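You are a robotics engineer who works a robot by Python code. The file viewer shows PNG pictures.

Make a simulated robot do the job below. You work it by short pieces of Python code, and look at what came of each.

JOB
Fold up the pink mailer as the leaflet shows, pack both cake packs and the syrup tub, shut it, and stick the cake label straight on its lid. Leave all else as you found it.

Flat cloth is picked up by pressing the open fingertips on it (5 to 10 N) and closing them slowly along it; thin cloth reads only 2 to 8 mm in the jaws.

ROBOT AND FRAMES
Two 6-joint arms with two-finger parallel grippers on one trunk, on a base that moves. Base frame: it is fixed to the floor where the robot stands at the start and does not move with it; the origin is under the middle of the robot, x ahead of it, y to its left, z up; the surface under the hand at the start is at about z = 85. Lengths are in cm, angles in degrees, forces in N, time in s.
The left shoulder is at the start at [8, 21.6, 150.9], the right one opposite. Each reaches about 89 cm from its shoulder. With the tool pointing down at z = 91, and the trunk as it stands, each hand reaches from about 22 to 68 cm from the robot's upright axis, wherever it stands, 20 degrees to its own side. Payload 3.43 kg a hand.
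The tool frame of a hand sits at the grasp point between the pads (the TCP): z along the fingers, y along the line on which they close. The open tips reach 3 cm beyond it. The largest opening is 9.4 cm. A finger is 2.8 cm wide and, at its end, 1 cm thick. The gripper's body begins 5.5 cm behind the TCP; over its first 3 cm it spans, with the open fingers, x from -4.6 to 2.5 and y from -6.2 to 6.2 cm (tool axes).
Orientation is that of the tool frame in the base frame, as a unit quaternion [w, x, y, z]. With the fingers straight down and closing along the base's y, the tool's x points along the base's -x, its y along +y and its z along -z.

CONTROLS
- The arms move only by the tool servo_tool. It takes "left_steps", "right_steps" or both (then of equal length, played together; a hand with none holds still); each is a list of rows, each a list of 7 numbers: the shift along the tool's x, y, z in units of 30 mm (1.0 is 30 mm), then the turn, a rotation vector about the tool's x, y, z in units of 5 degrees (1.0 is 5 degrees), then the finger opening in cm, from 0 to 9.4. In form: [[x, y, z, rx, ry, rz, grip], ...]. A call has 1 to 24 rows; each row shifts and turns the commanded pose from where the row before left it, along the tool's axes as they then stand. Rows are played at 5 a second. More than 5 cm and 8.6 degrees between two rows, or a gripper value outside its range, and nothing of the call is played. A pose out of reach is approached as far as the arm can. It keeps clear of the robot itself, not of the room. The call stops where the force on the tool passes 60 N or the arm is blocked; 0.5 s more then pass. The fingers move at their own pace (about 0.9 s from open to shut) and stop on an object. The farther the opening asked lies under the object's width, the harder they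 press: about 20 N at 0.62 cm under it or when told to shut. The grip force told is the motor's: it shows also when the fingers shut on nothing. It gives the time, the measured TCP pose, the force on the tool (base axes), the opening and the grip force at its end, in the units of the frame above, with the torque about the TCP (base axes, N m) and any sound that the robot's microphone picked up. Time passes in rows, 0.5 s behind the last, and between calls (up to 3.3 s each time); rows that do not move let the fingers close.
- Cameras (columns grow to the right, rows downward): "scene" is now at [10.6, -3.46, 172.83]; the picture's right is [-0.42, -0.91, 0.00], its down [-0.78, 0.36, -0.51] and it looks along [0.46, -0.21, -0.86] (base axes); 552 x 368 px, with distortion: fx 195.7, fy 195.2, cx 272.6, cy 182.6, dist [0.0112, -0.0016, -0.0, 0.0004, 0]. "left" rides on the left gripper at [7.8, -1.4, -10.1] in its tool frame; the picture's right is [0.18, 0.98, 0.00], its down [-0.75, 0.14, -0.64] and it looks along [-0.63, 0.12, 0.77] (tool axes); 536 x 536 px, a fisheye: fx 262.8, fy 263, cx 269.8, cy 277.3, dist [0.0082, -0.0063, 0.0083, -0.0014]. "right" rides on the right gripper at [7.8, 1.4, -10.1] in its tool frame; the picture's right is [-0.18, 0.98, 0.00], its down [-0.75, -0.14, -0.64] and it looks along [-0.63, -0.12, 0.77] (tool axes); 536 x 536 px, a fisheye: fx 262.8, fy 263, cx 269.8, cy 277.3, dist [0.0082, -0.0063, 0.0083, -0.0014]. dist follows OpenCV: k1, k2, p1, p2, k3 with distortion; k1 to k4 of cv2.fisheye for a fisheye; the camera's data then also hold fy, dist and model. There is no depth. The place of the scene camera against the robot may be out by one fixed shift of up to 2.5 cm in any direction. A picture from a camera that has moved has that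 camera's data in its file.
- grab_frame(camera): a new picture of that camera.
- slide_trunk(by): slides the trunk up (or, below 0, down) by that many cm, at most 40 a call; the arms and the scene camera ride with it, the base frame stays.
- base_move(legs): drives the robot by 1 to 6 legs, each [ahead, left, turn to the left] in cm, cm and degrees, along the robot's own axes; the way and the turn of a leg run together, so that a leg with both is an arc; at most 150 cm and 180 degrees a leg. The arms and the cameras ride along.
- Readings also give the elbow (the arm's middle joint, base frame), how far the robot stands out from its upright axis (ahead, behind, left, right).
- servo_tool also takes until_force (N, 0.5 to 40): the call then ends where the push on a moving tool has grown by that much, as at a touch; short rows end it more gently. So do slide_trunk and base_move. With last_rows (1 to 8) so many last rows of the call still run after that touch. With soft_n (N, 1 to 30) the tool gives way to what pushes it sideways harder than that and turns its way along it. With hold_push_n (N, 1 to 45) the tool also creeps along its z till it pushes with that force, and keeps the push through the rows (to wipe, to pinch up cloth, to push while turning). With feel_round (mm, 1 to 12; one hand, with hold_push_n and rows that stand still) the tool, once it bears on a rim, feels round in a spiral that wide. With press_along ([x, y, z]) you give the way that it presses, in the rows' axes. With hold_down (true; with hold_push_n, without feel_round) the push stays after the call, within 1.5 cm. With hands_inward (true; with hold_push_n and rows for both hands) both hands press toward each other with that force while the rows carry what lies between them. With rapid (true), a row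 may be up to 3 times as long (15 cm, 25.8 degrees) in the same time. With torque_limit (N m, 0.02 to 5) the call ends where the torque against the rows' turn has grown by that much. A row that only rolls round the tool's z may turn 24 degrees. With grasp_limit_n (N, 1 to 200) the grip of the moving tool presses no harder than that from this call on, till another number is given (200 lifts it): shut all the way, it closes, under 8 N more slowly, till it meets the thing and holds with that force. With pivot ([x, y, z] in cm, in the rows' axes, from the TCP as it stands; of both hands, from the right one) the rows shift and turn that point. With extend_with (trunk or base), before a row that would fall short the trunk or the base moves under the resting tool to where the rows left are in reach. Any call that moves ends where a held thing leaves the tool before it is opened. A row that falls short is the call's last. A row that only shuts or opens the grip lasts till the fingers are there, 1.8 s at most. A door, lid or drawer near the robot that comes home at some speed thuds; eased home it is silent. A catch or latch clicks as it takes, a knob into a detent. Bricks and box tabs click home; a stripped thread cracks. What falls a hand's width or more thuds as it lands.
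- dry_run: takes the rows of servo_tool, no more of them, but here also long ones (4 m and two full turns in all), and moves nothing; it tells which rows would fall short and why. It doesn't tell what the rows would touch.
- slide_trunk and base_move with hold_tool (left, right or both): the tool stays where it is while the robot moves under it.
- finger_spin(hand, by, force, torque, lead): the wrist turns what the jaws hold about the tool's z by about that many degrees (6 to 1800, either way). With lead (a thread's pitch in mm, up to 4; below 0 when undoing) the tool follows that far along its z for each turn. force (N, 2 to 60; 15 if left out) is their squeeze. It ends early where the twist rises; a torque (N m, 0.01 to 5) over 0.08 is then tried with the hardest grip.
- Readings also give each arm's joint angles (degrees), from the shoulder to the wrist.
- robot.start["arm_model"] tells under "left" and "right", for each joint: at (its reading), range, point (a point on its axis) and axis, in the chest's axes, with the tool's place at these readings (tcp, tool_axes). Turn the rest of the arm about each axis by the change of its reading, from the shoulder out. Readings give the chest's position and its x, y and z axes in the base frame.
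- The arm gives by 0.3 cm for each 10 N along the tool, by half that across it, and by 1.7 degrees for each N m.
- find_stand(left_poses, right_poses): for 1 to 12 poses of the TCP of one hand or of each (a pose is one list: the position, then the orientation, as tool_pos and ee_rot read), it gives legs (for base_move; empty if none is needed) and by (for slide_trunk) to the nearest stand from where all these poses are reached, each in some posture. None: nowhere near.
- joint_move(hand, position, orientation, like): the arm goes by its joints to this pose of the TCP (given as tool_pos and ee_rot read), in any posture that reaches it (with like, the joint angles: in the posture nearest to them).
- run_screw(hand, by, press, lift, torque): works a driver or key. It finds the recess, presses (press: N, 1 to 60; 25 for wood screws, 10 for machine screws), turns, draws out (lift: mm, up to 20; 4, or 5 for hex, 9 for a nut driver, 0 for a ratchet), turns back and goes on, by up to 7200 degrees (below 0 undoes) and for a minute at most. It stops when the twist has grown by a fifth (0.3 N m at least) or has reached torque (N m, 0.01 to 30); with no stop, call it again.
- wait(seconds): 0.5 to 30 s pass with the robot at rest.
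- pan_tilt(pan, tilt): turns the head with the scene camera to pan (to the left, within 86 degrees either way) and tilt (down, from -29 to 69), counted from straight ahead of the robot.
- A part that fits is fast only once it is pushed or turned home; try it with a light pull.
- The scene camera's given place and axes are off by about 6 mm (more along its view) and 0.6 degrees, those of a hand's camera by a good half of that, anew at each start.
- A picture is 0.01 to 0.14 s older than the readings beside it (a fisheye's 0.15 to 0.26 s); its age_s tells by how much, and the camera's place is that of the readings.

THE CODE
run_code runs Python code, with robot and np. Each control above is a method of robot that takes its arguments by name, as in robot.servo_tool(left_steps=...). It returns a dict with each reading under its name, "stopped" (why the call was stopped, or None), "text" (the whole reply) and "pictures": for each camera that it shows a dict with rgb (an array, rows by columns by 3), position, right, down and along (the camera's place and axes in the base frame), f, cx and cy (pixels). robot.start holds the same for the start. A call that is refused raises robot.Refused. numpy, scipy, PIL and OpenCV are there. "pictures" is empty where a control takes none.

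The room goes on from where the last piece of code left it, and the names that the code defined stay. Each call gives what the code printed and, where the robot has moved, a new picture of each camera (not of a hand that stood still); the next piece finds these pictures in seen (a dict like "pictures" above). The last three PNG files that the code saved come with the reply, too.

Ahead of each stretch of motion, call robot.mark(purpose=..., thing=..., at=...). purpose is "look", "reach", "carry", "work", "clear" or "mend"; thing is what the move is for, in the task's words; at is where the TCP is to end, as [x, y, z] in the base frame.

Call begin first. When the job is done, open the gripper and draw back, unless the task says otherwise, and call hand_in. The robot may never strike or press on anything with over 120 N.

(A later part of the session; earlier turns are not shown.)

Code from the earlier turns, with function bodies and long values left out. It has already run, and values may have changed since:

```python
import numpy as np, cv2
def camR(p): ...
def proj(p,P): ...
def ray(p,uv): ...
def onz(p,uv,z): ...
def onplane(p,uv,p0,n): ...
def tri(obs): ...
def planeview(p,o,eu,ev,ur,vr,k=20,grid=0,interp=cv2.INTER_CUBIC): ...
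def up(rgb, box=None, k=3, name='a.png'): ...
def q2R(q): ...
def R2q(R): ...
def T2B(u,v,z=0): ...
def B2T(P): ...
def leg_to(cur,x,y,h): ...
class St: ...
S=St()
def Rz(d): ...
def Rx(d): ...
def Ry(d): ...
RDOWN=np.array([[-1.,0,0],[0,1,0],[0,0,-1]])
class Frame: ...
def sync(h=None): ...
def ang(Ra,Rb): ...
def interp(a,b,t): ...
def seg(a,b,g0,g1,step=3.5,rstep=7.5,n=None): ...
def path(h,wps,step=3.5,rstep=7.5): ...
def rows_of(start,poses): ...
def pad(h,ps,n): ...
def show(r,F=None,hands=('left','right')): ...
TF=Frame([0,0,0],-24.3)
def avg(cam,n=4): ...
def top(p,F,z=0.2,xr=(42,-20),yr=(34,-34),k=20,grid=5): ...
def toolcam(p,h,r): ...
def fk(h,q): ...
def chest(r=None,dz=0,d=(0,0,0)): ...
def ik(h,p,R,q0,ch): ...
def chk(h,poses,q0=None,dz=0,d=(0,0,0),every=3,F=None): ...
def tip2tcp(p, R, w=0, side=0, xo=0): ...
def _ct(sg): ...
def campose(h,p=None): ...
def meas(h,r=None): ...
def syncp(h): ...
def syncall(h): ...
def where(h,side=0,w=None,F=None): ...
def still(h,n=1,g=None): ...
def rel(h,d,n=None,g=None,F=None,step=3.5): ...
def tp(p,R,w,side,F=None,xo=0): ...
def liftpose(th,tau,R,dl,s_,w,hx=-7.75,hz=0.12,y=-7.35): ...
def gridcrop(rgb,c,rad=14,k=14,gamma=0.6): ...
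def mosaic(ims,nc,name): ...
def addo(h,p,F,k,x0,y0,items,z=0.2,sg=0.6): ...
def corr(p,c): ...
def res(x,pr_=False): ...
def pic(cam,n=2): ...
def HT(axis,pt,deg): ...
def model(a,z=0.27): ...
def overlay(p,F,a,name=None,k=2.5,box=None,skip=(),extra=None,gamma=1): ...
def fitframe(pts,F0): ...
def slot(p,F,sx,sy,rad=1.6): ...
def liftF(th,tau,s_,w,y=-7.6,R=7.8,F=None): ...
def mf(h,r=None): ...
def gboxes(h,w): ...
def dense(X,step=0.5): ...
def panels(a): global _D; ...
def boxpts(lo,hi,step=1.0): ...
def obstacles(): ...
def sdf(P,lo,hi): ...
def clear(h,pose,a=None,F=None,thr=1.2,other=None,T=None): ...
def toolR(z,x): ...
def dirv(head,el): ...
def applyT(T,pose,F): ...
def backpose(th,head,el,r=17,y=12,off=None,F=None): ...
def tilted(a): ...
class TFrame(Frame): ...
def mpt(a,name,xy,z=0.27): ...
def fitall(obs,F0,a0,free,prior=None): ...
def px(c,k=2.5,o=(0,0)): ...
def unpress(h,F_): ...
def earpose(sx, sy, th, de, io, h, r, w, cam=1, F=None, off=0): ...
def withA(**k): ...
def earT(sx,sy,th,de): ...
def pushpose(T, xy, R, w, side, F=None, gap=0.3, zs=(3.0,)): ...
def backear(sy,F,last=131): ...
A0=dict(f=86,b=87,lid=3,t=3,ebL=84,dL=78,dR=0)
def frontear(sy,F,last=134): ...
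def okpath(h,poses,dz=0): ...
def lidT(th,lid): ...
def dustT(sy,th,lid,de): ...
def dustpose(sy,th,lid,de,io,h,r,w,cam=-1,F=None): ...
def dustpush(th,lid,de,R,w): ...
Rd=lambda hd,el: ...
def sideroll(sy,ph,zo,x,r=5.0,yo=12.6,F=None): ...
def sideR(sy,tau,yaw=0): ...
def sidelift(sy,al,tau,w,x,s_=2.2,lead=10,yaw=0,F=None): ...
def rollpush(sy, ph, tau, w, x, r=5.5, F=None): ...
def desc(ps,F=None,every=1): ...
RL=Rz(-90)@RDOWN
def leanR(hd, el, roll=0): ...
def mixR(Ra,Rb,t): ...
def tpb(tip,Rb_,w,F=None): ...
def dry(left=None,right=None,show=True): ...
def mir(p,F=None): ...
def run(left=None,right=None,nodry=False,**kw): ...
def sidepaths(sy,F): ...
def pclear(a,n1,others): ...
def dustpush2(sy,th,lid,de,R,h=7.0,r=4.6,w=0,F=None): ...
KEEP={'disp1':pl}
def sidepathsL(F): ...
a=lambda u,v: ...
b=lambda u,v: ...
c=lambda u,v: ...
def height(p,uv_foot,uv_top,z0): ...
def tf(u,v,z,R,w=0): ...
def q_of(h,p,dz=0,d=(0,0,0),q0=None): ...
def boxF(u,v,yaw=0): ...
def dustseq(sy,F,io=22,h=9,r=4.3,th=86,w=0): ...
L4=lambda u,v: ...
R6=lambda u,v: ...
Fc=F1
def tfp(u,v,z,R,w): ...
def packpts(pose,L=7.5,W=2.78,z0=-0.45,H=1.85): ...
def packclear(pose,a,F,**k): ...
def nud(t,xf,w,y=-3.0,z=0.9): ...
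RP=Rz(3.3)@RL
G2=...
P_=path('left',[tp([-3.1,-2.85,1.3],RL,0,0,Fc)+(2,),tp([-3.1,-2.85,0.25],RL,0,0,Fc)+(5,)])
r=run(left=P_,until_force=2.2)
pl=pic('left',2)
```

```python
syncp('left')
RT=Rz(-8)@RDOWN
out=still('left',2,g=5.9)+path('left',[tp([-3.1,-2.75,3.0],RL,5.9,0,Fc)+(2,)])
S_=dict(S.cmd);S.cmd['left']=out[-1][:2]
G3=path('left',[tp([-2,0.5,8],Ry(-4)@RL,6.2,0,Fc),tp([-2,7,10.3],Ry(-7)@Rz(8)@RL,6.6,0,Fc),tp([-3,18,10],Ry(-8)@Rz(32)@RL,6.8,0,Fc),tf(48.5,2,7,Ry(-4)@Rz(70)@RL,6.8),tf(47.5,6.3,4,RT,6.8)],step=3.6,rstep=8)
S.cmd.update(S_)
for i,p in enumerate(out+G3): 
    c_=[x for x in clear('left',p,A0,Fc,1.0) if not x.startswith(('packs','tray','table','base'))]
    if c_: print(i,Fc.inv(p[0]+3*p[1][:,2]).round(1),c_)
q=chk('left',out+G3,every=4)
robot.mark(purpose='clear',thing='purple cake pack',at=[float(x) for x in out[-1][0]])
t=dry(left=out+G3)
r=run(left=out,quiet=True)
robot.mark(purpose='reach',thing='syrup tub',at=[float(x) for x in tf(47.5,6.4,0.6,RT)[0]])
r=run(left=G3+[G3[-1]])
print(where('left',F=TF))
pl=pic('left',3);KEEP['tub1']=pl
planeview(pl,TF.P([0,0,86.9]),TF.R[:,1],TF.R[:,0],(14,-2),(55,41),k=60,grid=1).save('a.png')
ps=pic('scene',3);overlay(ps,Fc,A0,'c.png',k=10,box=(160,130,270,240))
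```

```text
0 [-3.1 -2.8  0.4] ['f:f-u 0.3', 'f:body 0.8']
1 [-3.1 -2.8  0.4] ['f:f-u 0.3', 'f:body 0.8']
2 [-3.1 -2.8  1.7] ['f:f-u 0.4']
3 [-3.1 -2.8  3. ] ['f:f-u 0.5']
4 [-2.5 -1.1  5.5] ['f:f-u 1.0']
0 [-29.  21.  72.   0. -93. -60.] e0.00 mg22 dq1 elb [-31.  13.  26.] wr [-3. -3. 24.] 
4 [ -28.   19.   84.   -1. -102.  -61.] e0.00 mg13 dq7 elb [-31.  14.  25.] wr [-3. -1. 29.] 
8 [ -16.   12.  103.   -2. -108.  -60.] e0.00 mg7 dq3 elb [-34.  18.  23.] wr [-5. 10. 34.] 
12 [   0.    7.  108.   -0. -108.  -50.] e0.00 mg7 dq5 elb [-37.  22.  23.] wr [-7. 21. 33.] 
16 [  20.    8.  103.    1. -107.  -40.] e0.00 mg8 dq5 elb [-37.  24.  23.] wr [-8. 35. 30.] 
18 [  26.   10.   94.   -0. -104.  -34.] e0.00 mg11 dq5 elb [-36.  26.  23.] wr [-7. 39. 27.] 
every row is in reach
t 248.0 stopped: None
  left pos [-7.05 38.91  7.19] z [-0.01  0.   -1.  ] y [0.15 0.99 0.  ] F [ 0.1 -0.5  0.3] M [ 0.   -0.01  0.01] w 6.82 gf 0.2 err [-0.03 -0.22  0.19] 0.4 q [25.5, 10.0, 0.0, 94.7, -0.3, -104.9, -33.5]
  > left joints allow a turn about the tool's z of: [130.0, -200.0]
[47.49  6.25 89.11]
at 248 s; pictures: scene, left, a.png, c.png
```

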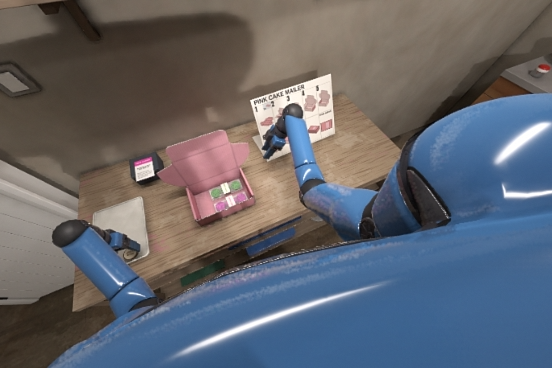

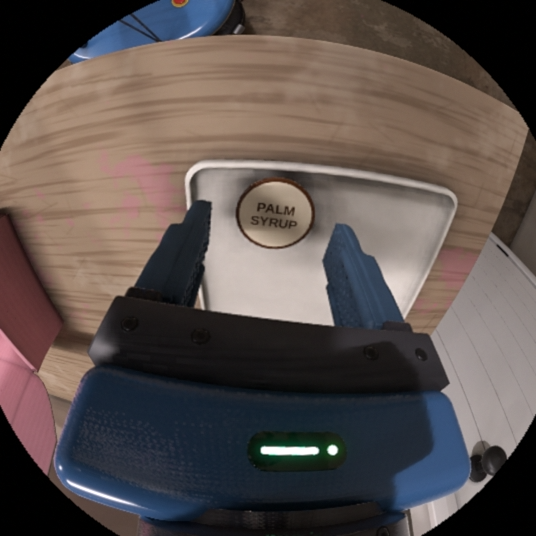

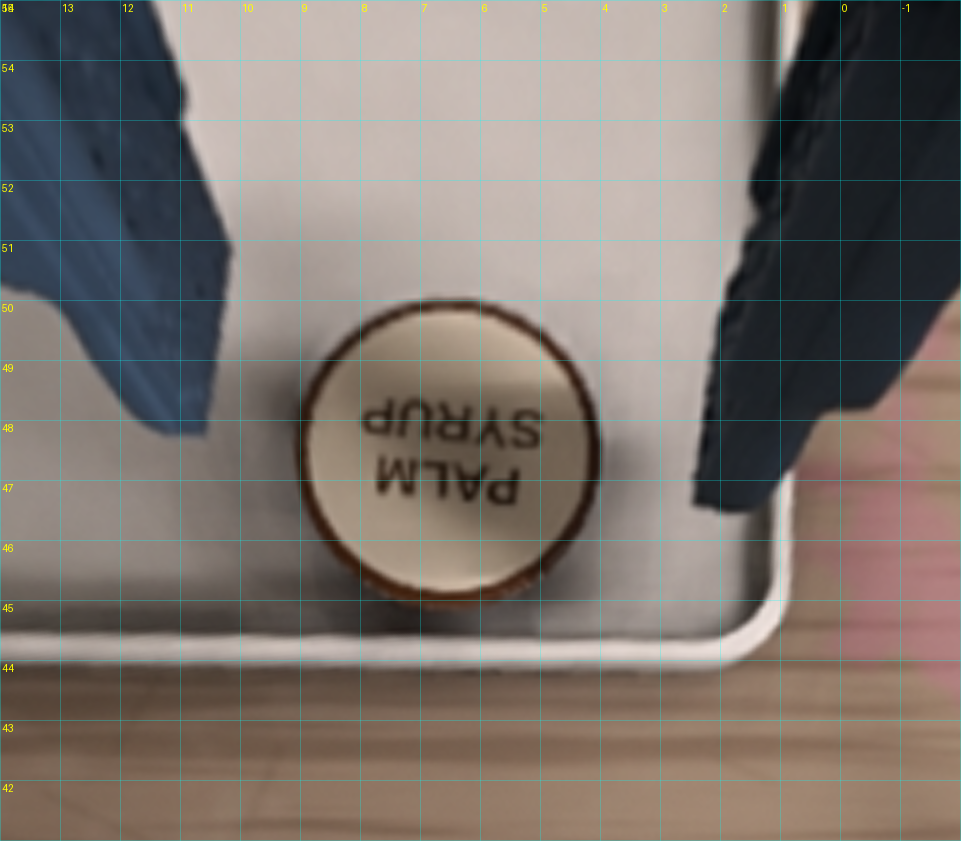

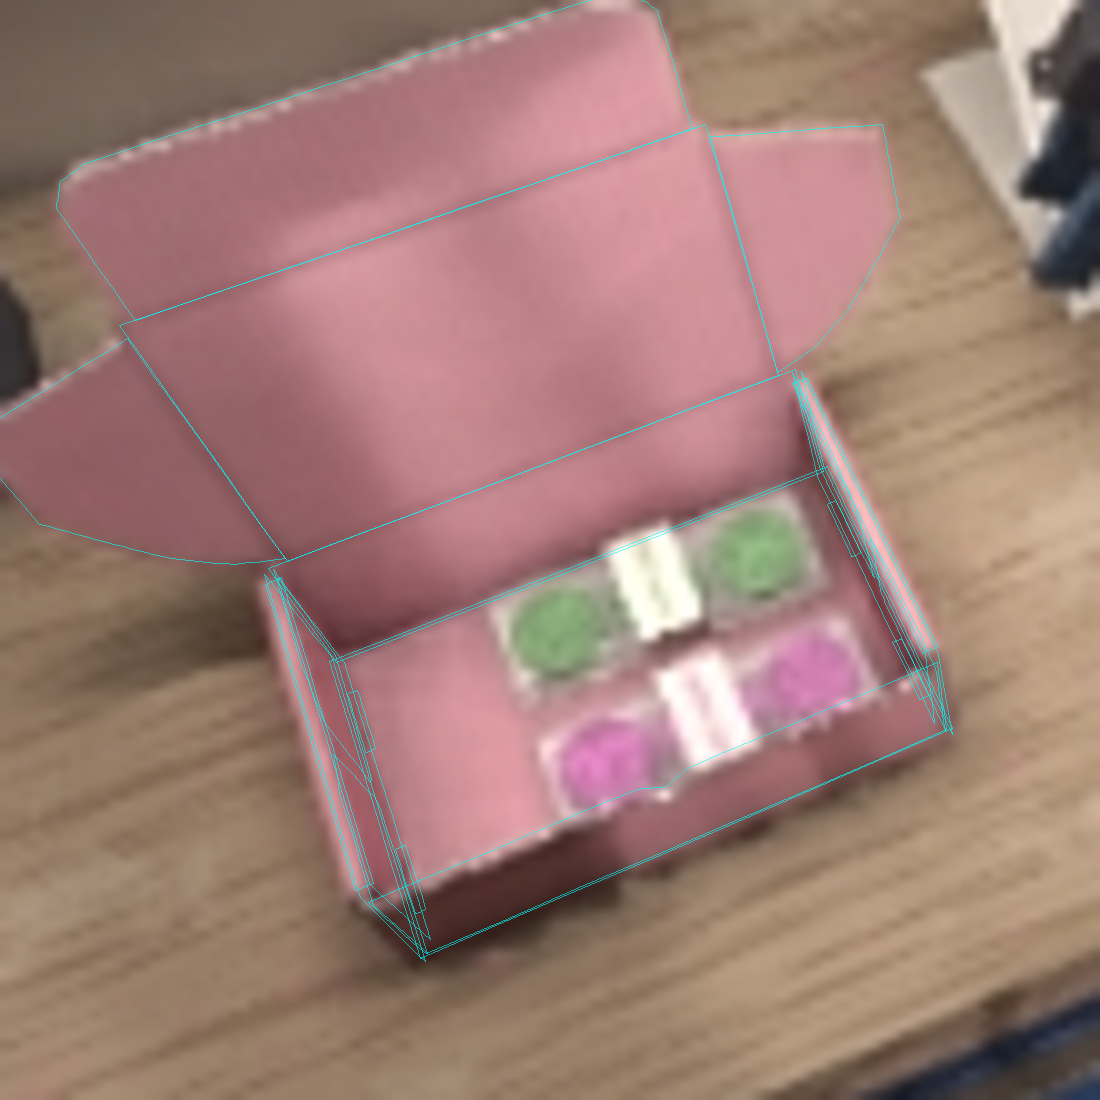

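```python
syncp('left')
P_=path('left',[tf(47.45,6.5,0.72,RT,6.6)+(2,)])
r=run(left=P_+[P_[-1]],quiet=True)
print(where('left',F=TF),mf('left'))
r=run(left=still('left',4,g=0),grasp_limit_n=8)
if 4.5<r['left_width']<5.4:
    RTb=Rz(6)@RL
    C3=path('left',[tf(47.8,5.5,4,RT,0),tf(50.5,-4,8.6,Ry(-4)@Rz(-30)@RDOWN,0),tp([-0.8,17,9.9],Ry(-5)@Rz(-58)@RDOWN,0,0,Fc),tp([-0.4,9,9.8],Ry(-5)@Rz(-78)@RDOWN,0,0,Fc),tp([0,7.5,7.2],Ry(-2)@RTb,0,0,Fc),tp([0.2,7.6,2.9],RTb,0,0,Fc)],step=3.0)
    for i,p in enumerate(C3):
        c_=[x for x in clear('left',(p[0],p[1],5.1),A0,Fc,1.0) if not x.startswith(('packs','tray'))]+packclear(p,A0,Fc,z0=-0.3,L=2.3,W=2.3)
        if c_: print(i,c_)
    q=chk('left',C3,every=5)
    robot.mark(purpose='carry',thing='syrup tub',at=[float(x) for x in tp([0.3,7.7,0.6],RTb,0,0,Fc)[0]])
    r=run(left=C3+[C3[-1]]*2)
    print(where('left'),mf('left'))
    pl=pic('left',3);overlay(pl,Fc,A0,'b.png',k=2)
```

```text
[47.4   6.76 85.96] [-0.45  0.02 -0.6 ]
t 250.9 stopped: None
  left pos [-7.12 39.62  3.88] z [-0.01  0.   -1.  ] y [ 0.15  0.99 -0.  ] F [ 0.9  0.  -1.1] M [0.02 0.03 0.01] w 5.02 gf 6.5 err [-0.05  0.29  0.16] 0.5 q [26.1, 9.9, 0.0, 89.0, -0.3, -99.3, -34.0]
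  > left joints allow a turn about the tool's z of: [130.0, -200.0]
11 ['oL 1.2', 'rL 1.2', 'iL 1.3']
12 ['oL 1.1', 'rL 1.1', 'iL 1.1']
13 ['rL 1.3', 'iL 1.3']
14 ['oL 1.3', 'rL 0.6', 'iL 0.6']
16 ['iL 1.3']
17 ['iL 1.2']
0 [  25.   10.   92.   -0. -102.  -33.] e0.00 mg13 dq3 elb [-36.  26.  23.] wr [-7. 39. 26.] 
5 [  11.    9.  105.    1. -109.  -41.] e0.00 mg6 dq3 elb [-36.  23.  23.] wr [-6. 29. 32.] 
10 [  -6.   13.  101.   -1. -109.  -52.] e0.00 mg6 dq3 elb [-33.  20.  24.] wr [-3. 17. 33.] 
15 [ -17.   18.   89.   -1. -105.  -66.] e0.00 mg10 dq4 elb [-31.  17.  25.] wr [-1.  7. 31.] 
17 [-17.  19.  80.   0. -99. -67.] e0.00 mg16 dq5 elb [-30.  17.  25.] wr [ 0.  8. 26.] 
t 255.3 stopped: None
  left pos [0.13 7.8  5.71] z [-0.    0.01 -1.  ] y [ 0.99  0.1  -0.  ] F [-0.2  0.7 -0.9] M [ 0.02 -0.01  0.02] w 5.02 gf 7.0 err [-0.07  0.2  -0.19] 0.5 q [-16.3, 18.8, 0.0, 80.1, -0.2, -99.2, -67.0]
  > left joints allow a turn about the tool's z of: [100.0, -240.0]
[0.13 7.93 2.86] [-0.09 -0.01 -0.51]
at 255 s; pictures: scene, left, b.png
```

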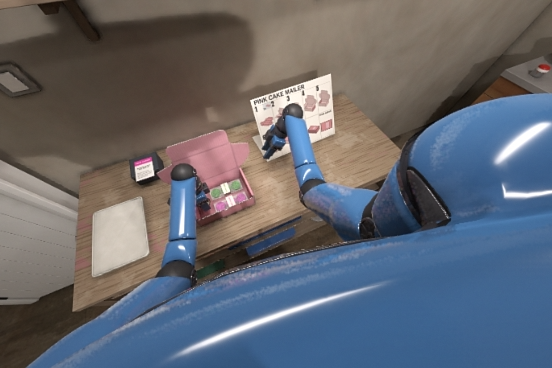

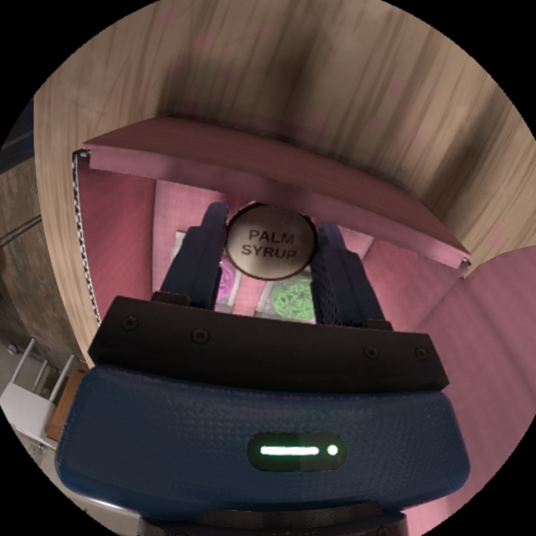

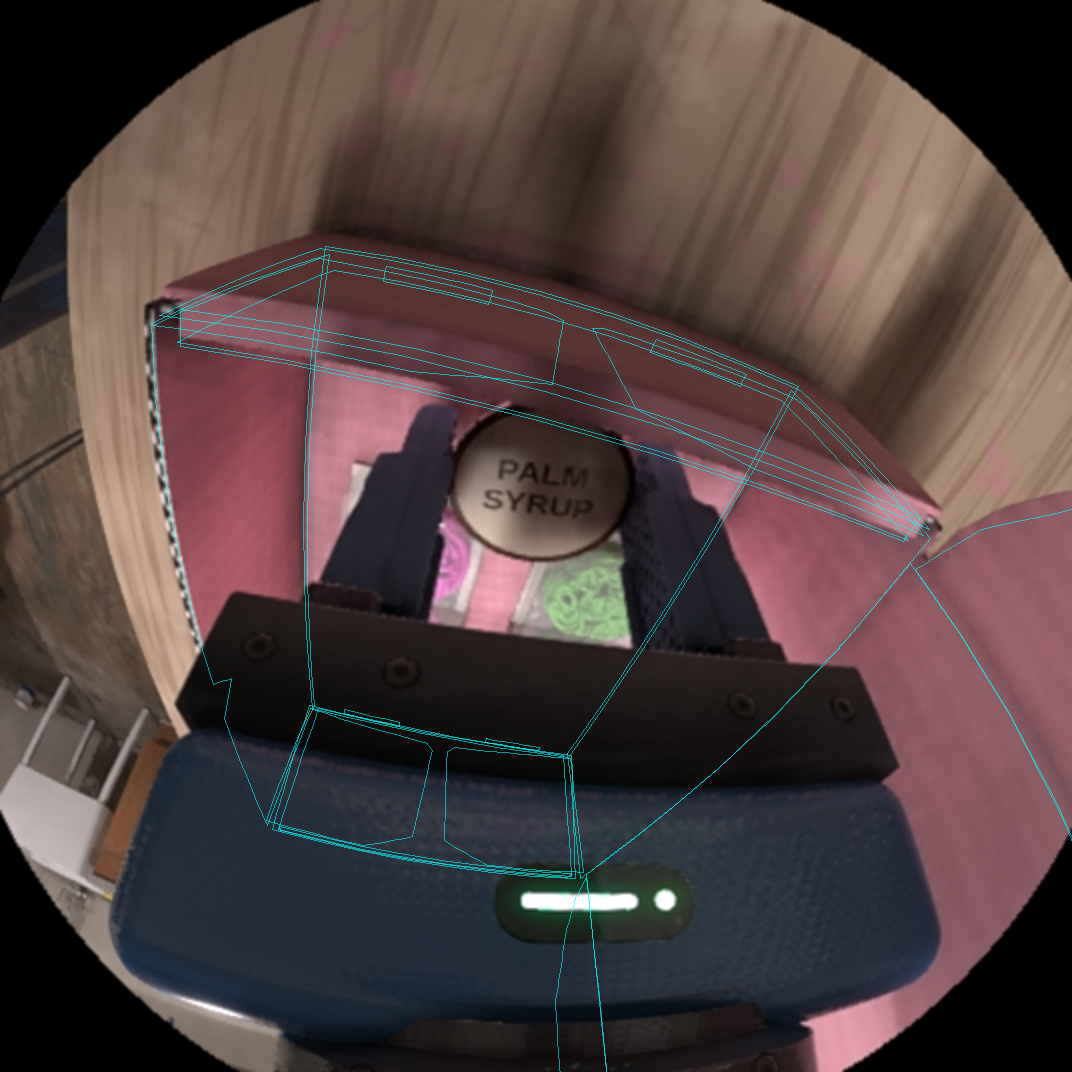

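```python
syncp('left')
P_=path('left',[tp([0.3,7.65,1.4],RTb,0,0,Fc)+(2,),tp([0.3,7.65,0.3],RTb,0,0,Fc)+(5,)])
r=run(left=P_,until_force=2.2)
print(where('left'),mf('left'))
pl=pic('left',2);up(pl['rgb'],box=(130,130,410,350),k=4,name='b.png')
```

```text
t 257.5 stopped: stopped in row 7 (left hand): the force on the tool changed by as much as was asked; the commanded pose now lies on the row's line, as far along as the tool got
  left pos [0.45 7.41 3.73] z [-0.    0.01 -1.  ] y [ 0.99  0.1  -0.  ] F [0.  0.9 0.8] M [ 0.   -0.01  0.01] w 5.02 gf 6.7 err [ 0.15 -0.24  0.43] 0.4 q [-16.6, 19.3, 0.0, 75.4, -0.2, -94.9, -66.6]
  > left joints allow a turn about the tool's z of: [100.0, -230.0]
  > stopped in row 7 (left hand): the force on the tool changed by as much as was asked; the commanded pose now lies on the row's line, as far along as the tool got
[0.3  7.43 0.61] [0.05 0.89 0.8 ]
at 258 s; pictures: scene, left, b.png
```

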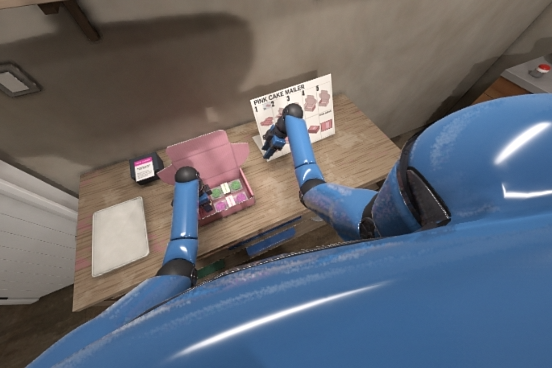

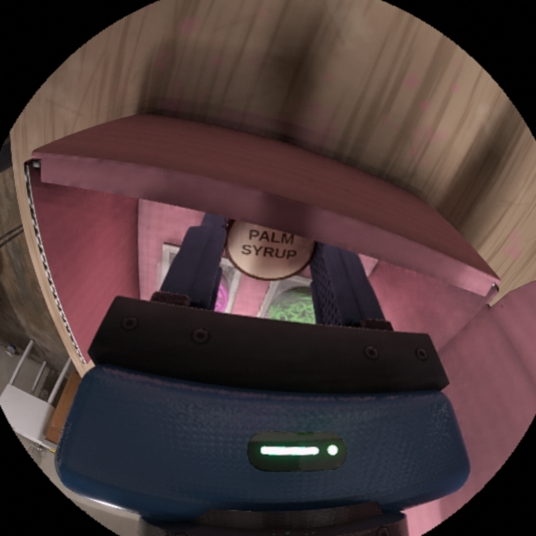

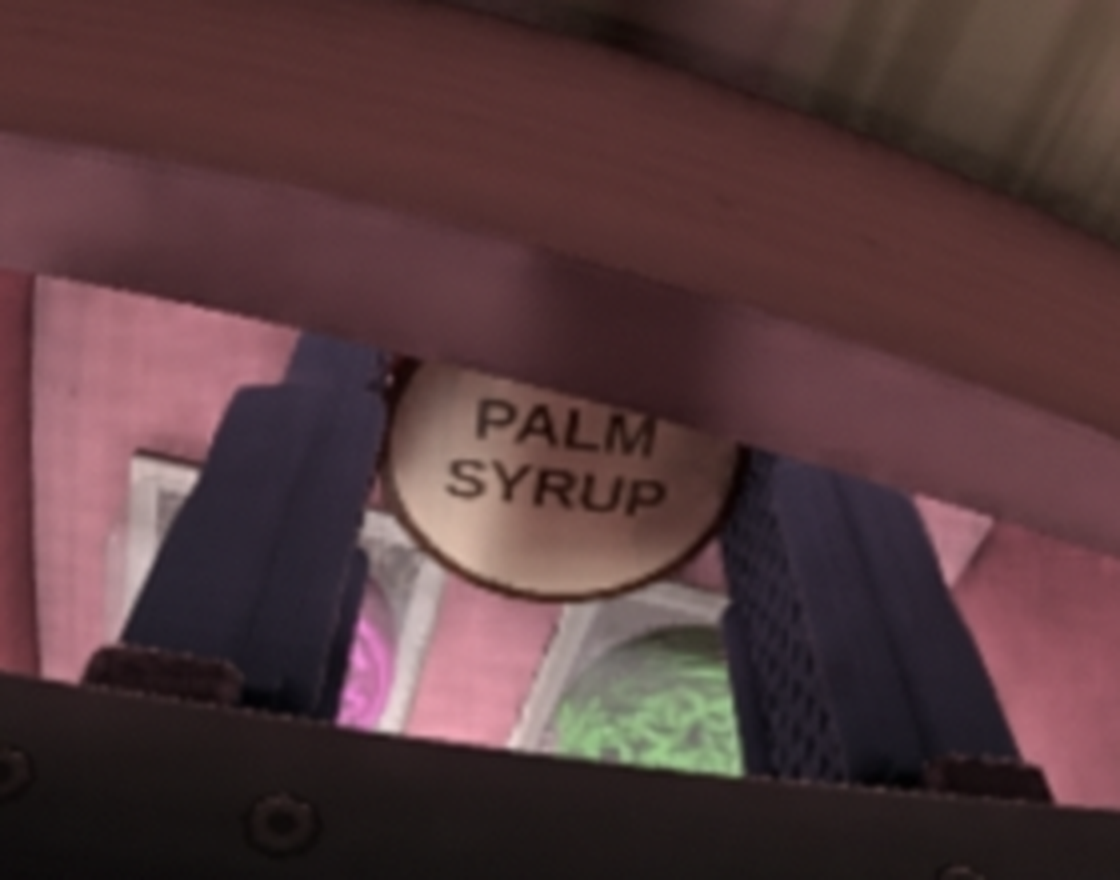

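```python
def dustseq(sy,F,io=22,h=10.3,r=3.9,th=86,w=0,de0=0,de1=95,lid1=60):
    L=[(0,de) for de in np.linspace(de0,de1,14)]+[(g,de1) for g in np.linspace(0,lid1,11)[1:]]
    return [(g,de,dustpose(sy,th,g,de,io,h,r,w,-1,F)) for g,de in L]
for dz in (0,3,5.5):
    for io in (22,28):
        print('dz',dz,'io',io)
        D=dustseq(1,Fc,io=io);q=chk('left',[x[2] for x in D],q0=[5,35,0,70,20,-105,-85],every=23,dz=dz)
        print(clear('left',D[-1][2],withA(lid=60,dL=95,dR=95),Fc,2.5))
bs=tp([9.9,3.5,5.5],Rz(-50)@Rx(-10)@RDOWN,0,0,Fc)
for dz in (0,3,5.5): chk('left',[bs],q0=[-15,40,0,40,0,-80,-30],dz=dz)
```

```text
dz 0 io 22
0 [   3.   37.   75.   24. -115.  -82.] e0.00 mg-0 dq10 elb [-20.  23.  31.] wr [11. 24. 40.] BAD
1 [   3.   34.   80.   24. -115.  -74.] e0.00 mg0 dq8 elb [-21.  23.  30.] wr [ 9. 24. 40.] BAD
2 [   3.   32.   85.   23. -114.  -67.] e0.00 mg1 dq8 elb [-23.  22.  29.] wr [ 7. 23. 40.] BAD
23 [-30. -19. 103. -78. -33.  87.] e0.00 mg44 dq20 elb [-52.  26.  23.] wr [-25.  10.  15.] 
['f:f+u 2.2', 'lid:f- 2.4', 't:body 2.0', 'efL:f+ 1.3', 'oL:f+ 1.1', 'rL:f+ 0.9', 'iL:f+ 0.9', 'dL:f- -0.2']
dz 0 io 28
0 [   5.   36.   74.   30. -114.  -82.] e0.00 mg1 dq10 elb [-20.  24.  31.] wr [11. 26. 39.] BAD
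23 [-31. -19.  98. -95. -34. 104.] e0.00 mg47 dq21 elb [-52.  26.  23.] wr [-26.  10.  13.] 
['table:cam 1.6', 'f:f+u 1.6', 'lid:f- 2.4', 'efL:f+ 1.2', 'oL:f+ 1.1', 'rL:f+ 0.9', 'iL:f+ 0.9', 'dL:f- -0.2']
dz 3 io 22
0 [   3.   36.   72.   23. -111.  -84.] e0.00 mg4 dq6 elb [-21.  23.  34.] wr [11. 24. 40.] 
23 [-30. -18.  96. -86. -32.  97.] e0.00 mg48 dq22 elb [-51.  26.  26.] wr [-25.  10.  15.] 
['f:f+u 2.2', 'lid:f- 2.4', 't:body 2.0', 'efL:f+ 1.3', 'oL:f+ 1.1', 'rL:f+ 0.9', 'iL:f+ 0.9', 'dL:f- -0.2']
dz 3 io 28
0 [   5.   35.   71.   29. -110.  -84.] e0.00 mg5 dq9 elb [-21.  24.  34.] wr [11. 26. 39.] 
23 [ -31.  -17.   91. -103.  -35.  114.] e0.00 mg49 dq21 elb [-51.  25.  25.] wr [-26.  10.  13.] 
['table:cam 1.6', 'f:f+u 1.6', 'lid:f- 2.4', 'efL:f+ 1.2', 'oL:f+ 1.1', 'rL:f+ 0.9', 'iL:f+ 0.9', 'dL:f- -0.2']
dz 5.5 io 22
0 [   3.   35.   69.   23. -107.  -85.] e0.00 mg8 dq3 elb [-21.  23.  36.] wr [11. 24. 40.] 
23 [-30. -17.  90. -93. -32. 106.] e0.00 mg49 dq23 elb [-51.  25.  28.] wr [-25.  10.  15.] 
['f:f+u 2.2', 'lid:f- 2.4', 't:body 2.0', 'efL:f+ 1.3', 'oL:f+ 1.1', 'rL:f+ 0.9', 'iL:f+ 0.9', 'dL:f- -0.2']
dz 5.5 io 28
0 [   5.   35.   67.   29. -106.  -86.] e0.00 mg9 dq9 elb [-21.  24.  36.] wr [11. 26. 39.] 
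23 [ -31.  -15.   85. -109.  -36.  121.] e0.00 mg51 dq20 elb [-50.  25.  28.] wr [-26.  10.  13.] 
['table:cam 1.6', 'f:f+u 1.6', 'lid:f- 2.4', 'efL:f+ 1.2', 'oL:f+ 1.1', 'rL:f+ 0.9', 'iL:f+ 0.9', 'dL:f- -0.2']
0 [-14.  46.  37.   8. -89. -36.] e0.00 mg26 dq9 elb [-17.  14.  36.] wr [13.  6. 29.] 
0 [-14.  51.  22.   8. -79. -37.] e0.00 mg20 dq18 elb [-15.  14.  41.] wr [13.  6. 29.] 
0 [-14.  54.  12.   9. -71. -38.] e0.74 mg10 dq28 elb [-15.  13.  45.] wr [12.  6. 29.] BAD
at 258 s; pictures: none, as the robot has not moved
```

```python
syncp('left')
robot.mark(purpose='clear',thing='syrup tub',at=[float(x) for x in S.cmd['left'][0]+[0,0,3.5]])
r=run(left=still('left',3,g=6.2),quiet=True)
r=robot.slide_trunk(by=3.5);S.r=r;S.log.append(r)
for h in ('left','right'): syncp(h)
print(r['stopped'],where('left'),where('right'))
pl=pic('left',2);KEEP['packed']=pl
preL=dustpose(1,86,0,-2,22,10.3,10.2,3.4,-1,Fc);preR=dustpose(-1,86,0,0,22,10.3,10.2,3.4,-1,Fc)
L6=path('left',[tp([0.3,9,10.2],Ry(-5)@Rx(-4)@RTb,5,0,Fc),tp([1.5,17.5,13.5],Ry(-10)@Rx(-14)@RTb,4,0,Fc),tp([5.5,22.5,16.5],Ry(-5)@Rx(-21)@RL,3.4,0,Fc),preL],step=3.2)
R6=path('right',[preR+(len(L6),)])
for i,(p,q_) in enumerate(zip(L6,R6)): print(i,Fc.inv(p[0]+3*p[1][:,2]).round(1),clear('left',p,A0,Fc,1.5),clear('right',q_,A0,Fc,1.5))
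q=chk('left',L6);q=chk('right',R6);t=dry(left=L6,right=R6)
up(pl['rgb'],box=(100,100,440,350),k=3,name='b.png')
```

```text
None [0.22 7.39 4.04] [  7.92 -24.78  14.39]
0 [0.3 7.9 6.1] [] []
1 [0.3 8.5 8.1] ['rL:f+ 1.2', 'iL:f+ 1.2'] []
2 [ 0.3  9.  10.2] [] []
3 [ 0.6 11.1 11. ] [] []
4 [ 0.9 13.2 11.8] [] []
5 [ 1.2 15.4 12.7] [] []
6 [ 1.5 17.5 13.5] [] []
7 [ 2.8 19.2 14.5] [] []
8 [ 4.2 20.8 15.5] [] []
9 [ 5.5 22.5 16.5] [] []
10 [ 7.5 21.9 17.4] [] []
11 [ 9.4 21.3 18.3] [] []
0 [-16.  17.  82.   1. -97. -67.] e0.00 mg18 dq6 elb [-31.  18.  28.] wr [-0.  8. 30.] 
3 [ -10.   14.   95.    5. -102.  -73.] e0.00 mg13 dq4 elb [-33.  19.  27.] wr [-2. 14. 34.] 
6 [   3.   13.  100.   15. -103.  -83.] e0.00 mg12 dq4 elb [-33.  22.  27.] wr [-2. 23. 36.] 
9 [  12.   24.   87.   23. -109.  -94.] e0.00 mg6 dq5 elb [-27.  25.  30.] wr [ 4. 31. 38.] 
11 [   9.   38.   68.   23. -112.  -93.] e0.00 mg3 dq11 elb [-20.  25.  35.] wr [11. 30. 40.] 
0 [  14.   28.   75.   28. -102.  -82.] e0.00 mg13 dq1 elb [-26. -27.  32.] wr [  5. -35.  36.] 
3 [  13.   31.   74.   27. -105.  -84.] e0.00 mg10 dq1 elb [-24. -26.  32.] wr [  7. -34.  37.] 
6 [  11.   33.   72.   25. -107.  -87.] e0.00 mg8 dq1 elb [-23. -26.  33.] wr [  8. -32.  38.] 
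9 [   9.   36.   69.   24. -110.  -89.] e0.00 mg5 dq1 elb [-22. -26.  35.] wr [ 10. -31.  39.] 
11 [   8.   38.   68.   23. -111.  -91.] e0.00 mg4 dq1 elb [-21. -25.  35.] wr [ 11. -30.  40.] 
every row is in reach
at 260 s; pictures: scene, right, left, b.png
```

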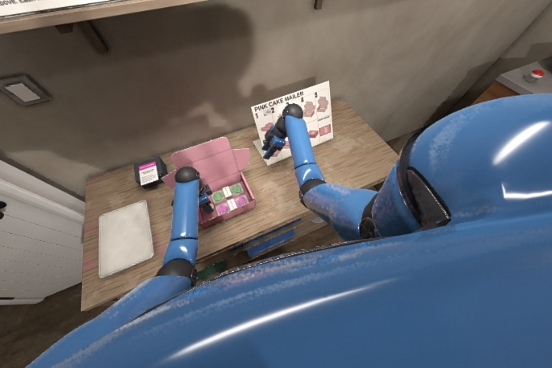

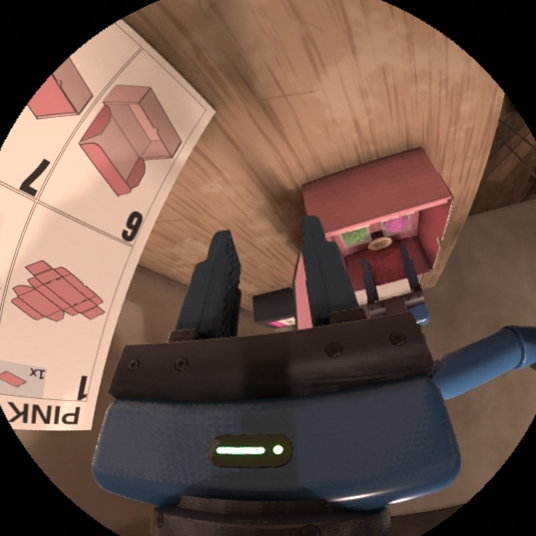

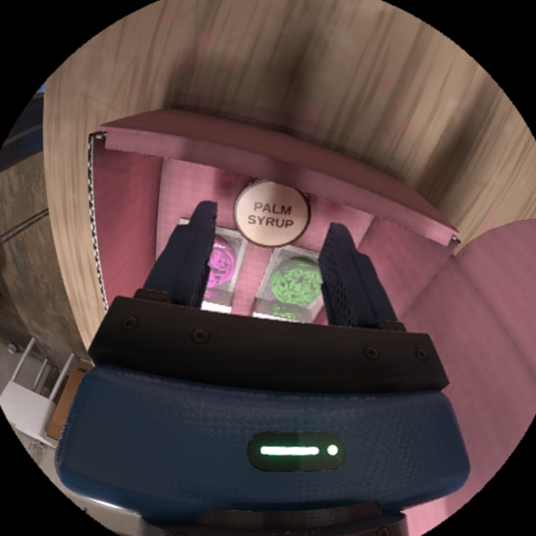

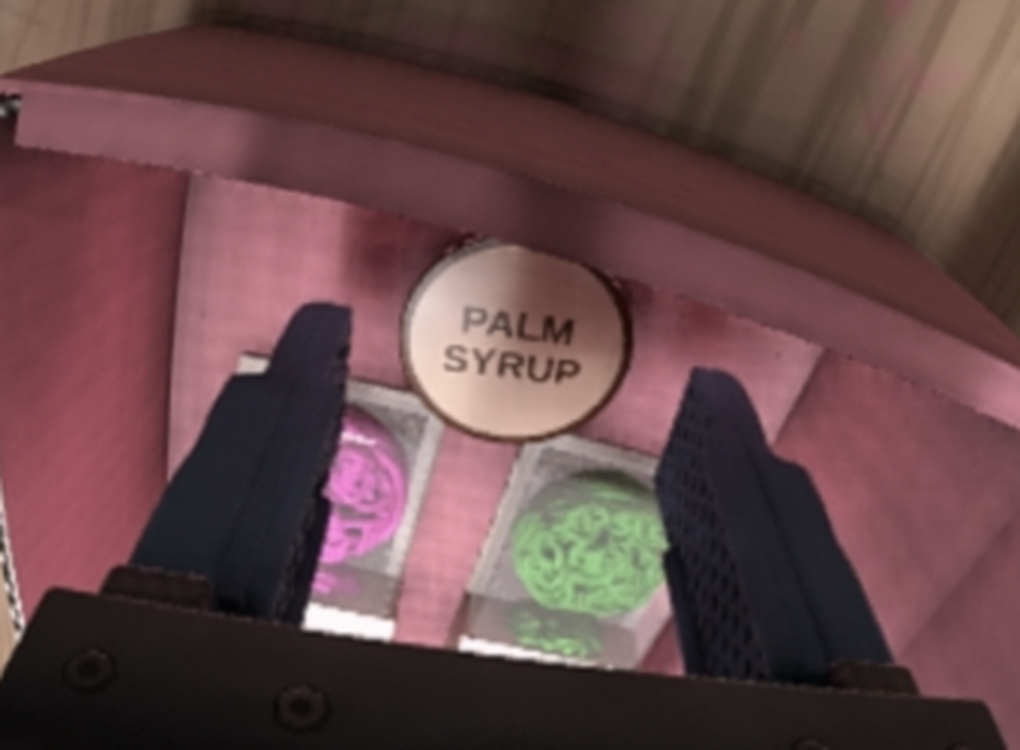

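```python
robot.mark(purpose='reach',thing='pink mailer (both dust flaps)',at=[float(x) for x in dustpose(1,86,0,-2,22,10.3,3.9,0,-1,Fc)[0]])
r=run(left=L6+[L6[-1]]*2,right=R6)
print(where('left'),where('right'))
pl=pic('left',3);pr=pic('right',3);ps=pic('scene',3);KEEP['preL']=pl
overlay(pl,Fc,A0,'b.png',k=3.5,box=(100,60,400,340));overlay(pr,Fc,A0,'c.png',k=3.5,box=(140,60,440,340));overlay(ps,Fc,A0,'a.png',k=9,box=(150,125,275,240))
```

```text
t 263.4 stopped: None
  left pos [ 9.89 22.58 21.21] z [-0.09 -0.37 -0.92] y [ 1.   -0.04 -0.08] F [0.5 0.1 0.4] M [-0.04  0.01  0.01] w 3.4 gf 0.0 err [0.23 0.11 0.16] 0.5 q [9.5, 38.5, 0.0, 66.2, 22.4, -111.9, -92.8]
  right pos [  9.29 -22.4   21.13] z [-0.07  0.38 -0.92] y [-1.   -0.    0.08] F [0.5 0.1 0.3] M [ 0.03 -0.01 -0.01] w 3.38 gf 0.0 err [0.03 0.07 0.05] 0.6 q [8.0, 38.3, 0.0, 66.4, 22.9, -111.3, -90.9]
  > left joints allow a turn about the tool's z of: [80.0, -260.0]
  > right joints allow a turn about the tool's z of: [260.0, -80.0]
[ 9.6  21.58 18.46] [  9.12 -21.44  18.31]
at 263 s; pictures: scene, right, left, b.png, c.png, a.png
```

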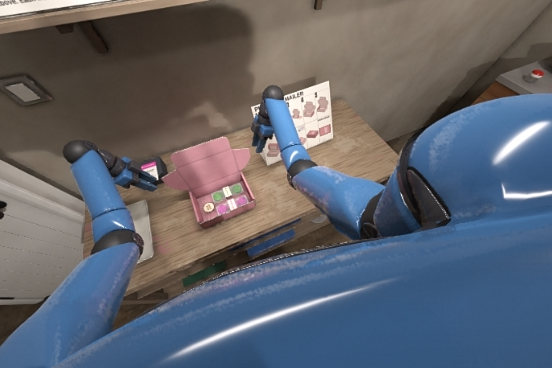

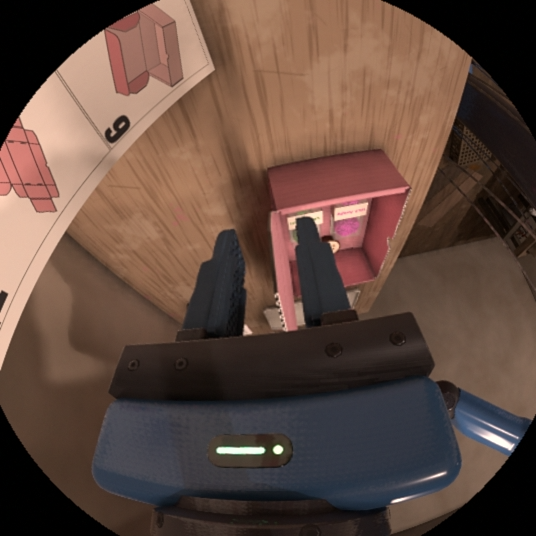

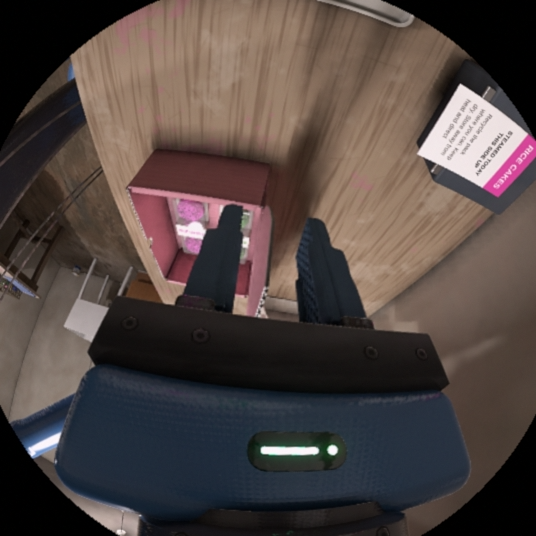

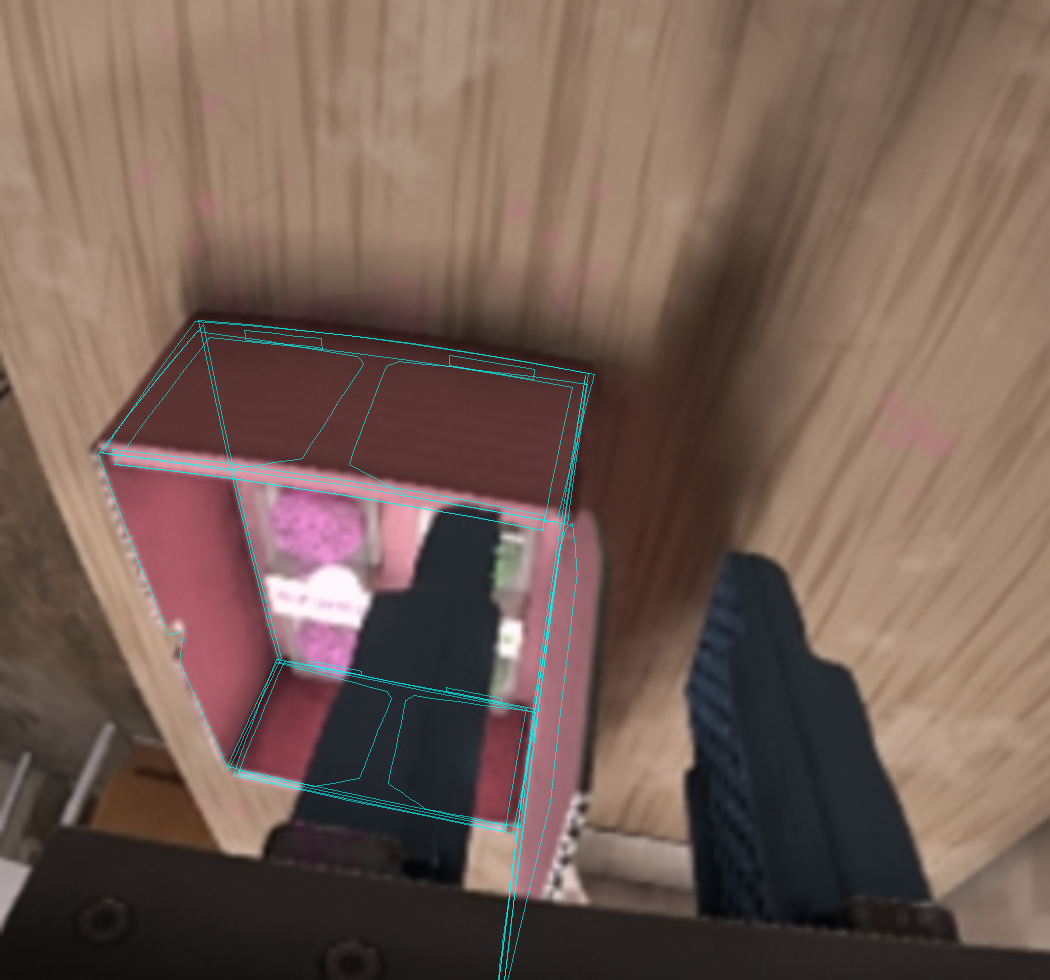

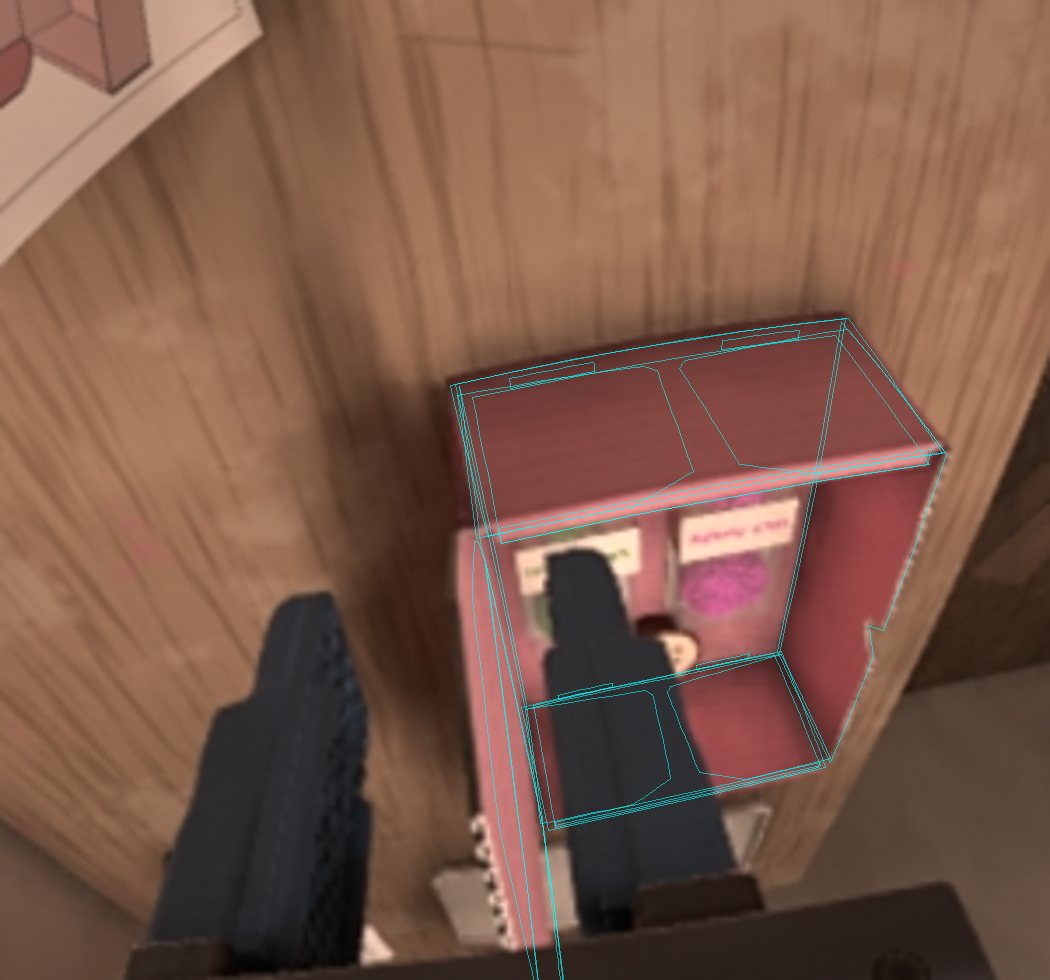

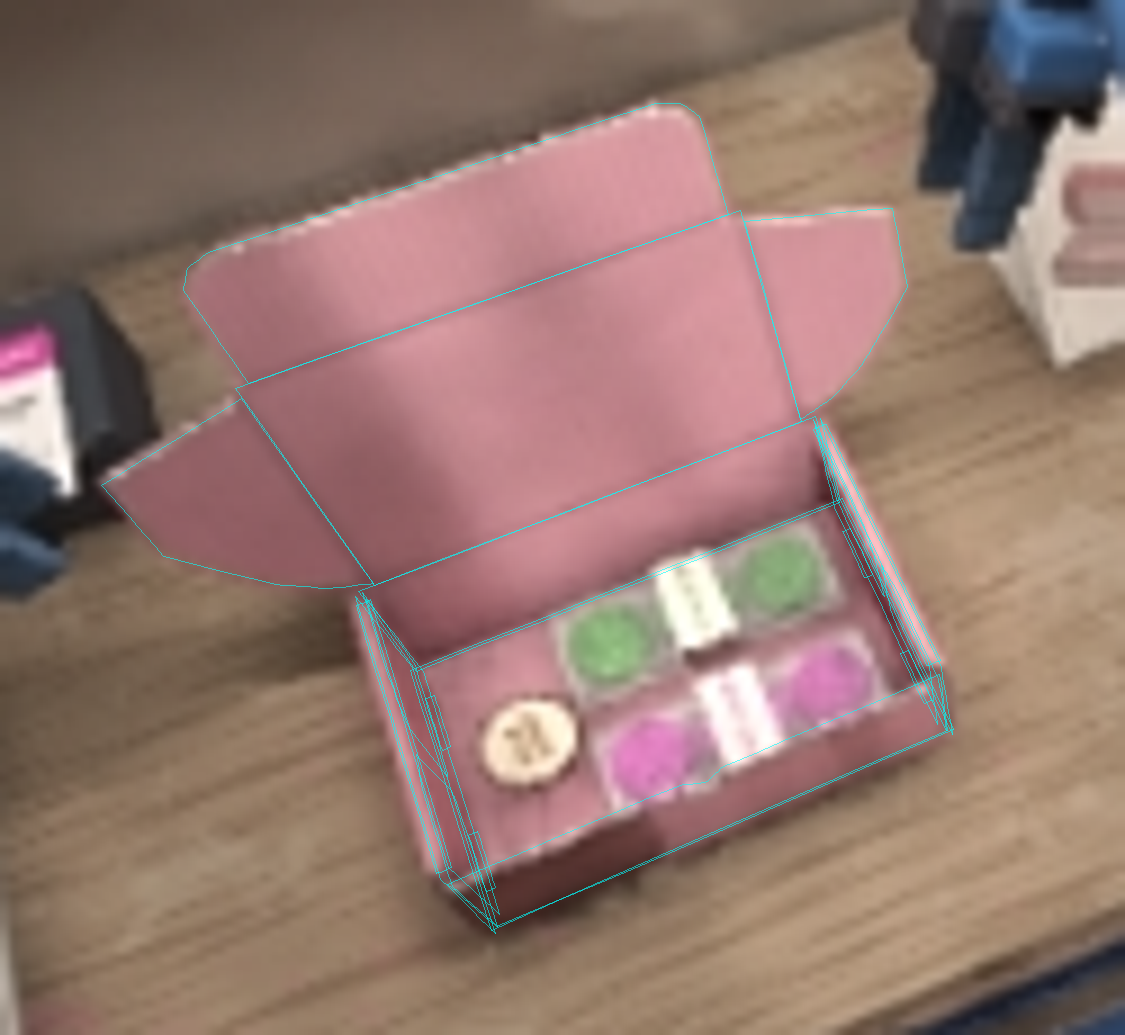

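```python
obs=[(pl,px((584,798),3.5,(100,60)),'dL',(23,17.9),0.15),(pr,px((479,820),3.5,(140,60)),'dR',(23,-17.9),0.15),(pl,px((582,515),3.5,(100,60)),'dL',(16.6,13),0.15),(pr,px((466,532),3.5,(140,60)),'dR',(16.6,-13),0.15)]
a2,_,_=fitall(obs,Fc,A0,['b','dL','dR'],prior={'b':1,'dL':3,'dR':1})
TH=a2['b'];A0.update(b=TH,dL=a2['dL'],dR=a2['dR'])
for h in ('left','right'): syncp(h)
pinL=dustpose(1,TH,0,A0['dL'],22,10.3,3.9,2.6,-1,Fc);pinR=dustpose(-1,TH,0,A0['dR'],22,10.3,3.9,2.6,-1,Fc)
La=path('left',[pinL+(4,)]);Ra=path('right',[pinR+(4,)])
r=run(left=La+[La[-1]],right=Ra,quiet=True)
r=run(left=still('left',5,g=0),right=still('right',5,g=0),grasp_limit_n=14)
print(where('left'),where('right'),mf('left'),mf('right'))
```

```text
{'b': 99.65, 'dL': -66.56, 'dR': -36.22} res [15.9, -16.8, -3.1, -42.7, -9.3, 10.9, 12.4, 3.7]
Traceback (most recent call last):
  File "code153", line 7, in <module>
    r=run(left=La+[La[-1]],right=Ra,quiet=True)
  File "code90", line 6, in run
    r=_run1(left=left,right=right,**kw)
  File "code63", line 11, in run
    if p is not None: okpath(h,p)
                      ~~~~~~^^^^^
  File "code63", line 7, in okpath
    if e>0.05 or mg.min()<1.5: raise RuntimeError('row %d of %s out of range %s e=%.2f'%(i,h,q1.round(),e))
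                               ^^^^^^^^^^^^^^^^^^^^^^^^^^^^^^^^^^^^^^^^^^^^^^^^^^^^^^^^^^^^^^^^^^^^^^^^^^^^
RuntimeError: row 1 of left out of range [   3.   40.    0.   65.   17. -114. -120.] e=0.00
at 263 s; pictures: scene
```

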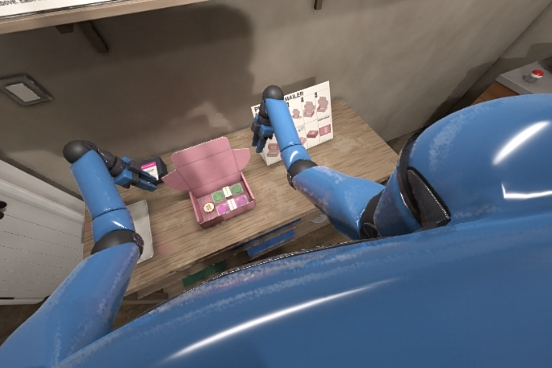

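```python
A0.update(b=86,dL=-3,dR=0)
for p_,k_,o_ in ((pl,'dL',(100,60)),(pr,'dR',(140,60))):
    print([tuple(((proj(p_,Fc.P(X))-o_+0.5)*3.5).round()) for X in model(A0)[k_]])
obs=[(pl,px((584,798),3.5,(100,60)),'dL',(28.1,17.9),0.15),(pr,px((479,820),3.5,(140,60)),'dR',(28.1,-17.9),0.15),(pl,px((602,580),3.5,(100,60)),'dL',(23,17.9),0.15),(pr,px((460,590),3.5,(140,60)),'dR',(23,-17.9),0.15)]
a2,_,_=fitall(obs,Fc,A0,['b','dL','dR'],prior={'b':1,'dL':3,'dR':0.3})
```

```text
[(np.float64(560.0), np.float64(549.0)), (np.float64(567.0), np.float64(527.0)), (np.float64(573.0), np.float64(523.0)), (np.float64(575.0), np.float64(545.0)), (np.float64(577.0), np.float64(574.0)), (np.float64(550.0), np.float64(802.0)), (np.float64(501.0), np.float64(1008.0))]
[(np.float64(485.0), np.float64(563.0)), (np.float64(479.0), np.float64(542.0)), (np.float64(475.0), np.float64(541.0)), (np.float64(473.0), np.float64(567.0)), (np.float64(472.0), np.float64(599.0)), (np.float64(499.0), np.float64(827.0)), (np.float64(542.0), np.float64(1017.0))]
{'b': 85.25, 'dL': -4.9, 'dR': 0.1} res [-0.7, 3.5, 0.6, 3.7, -0.8, 4.6, 0.4, 8.4]
at 263 s; pictures: none, as the robot has not moved
```

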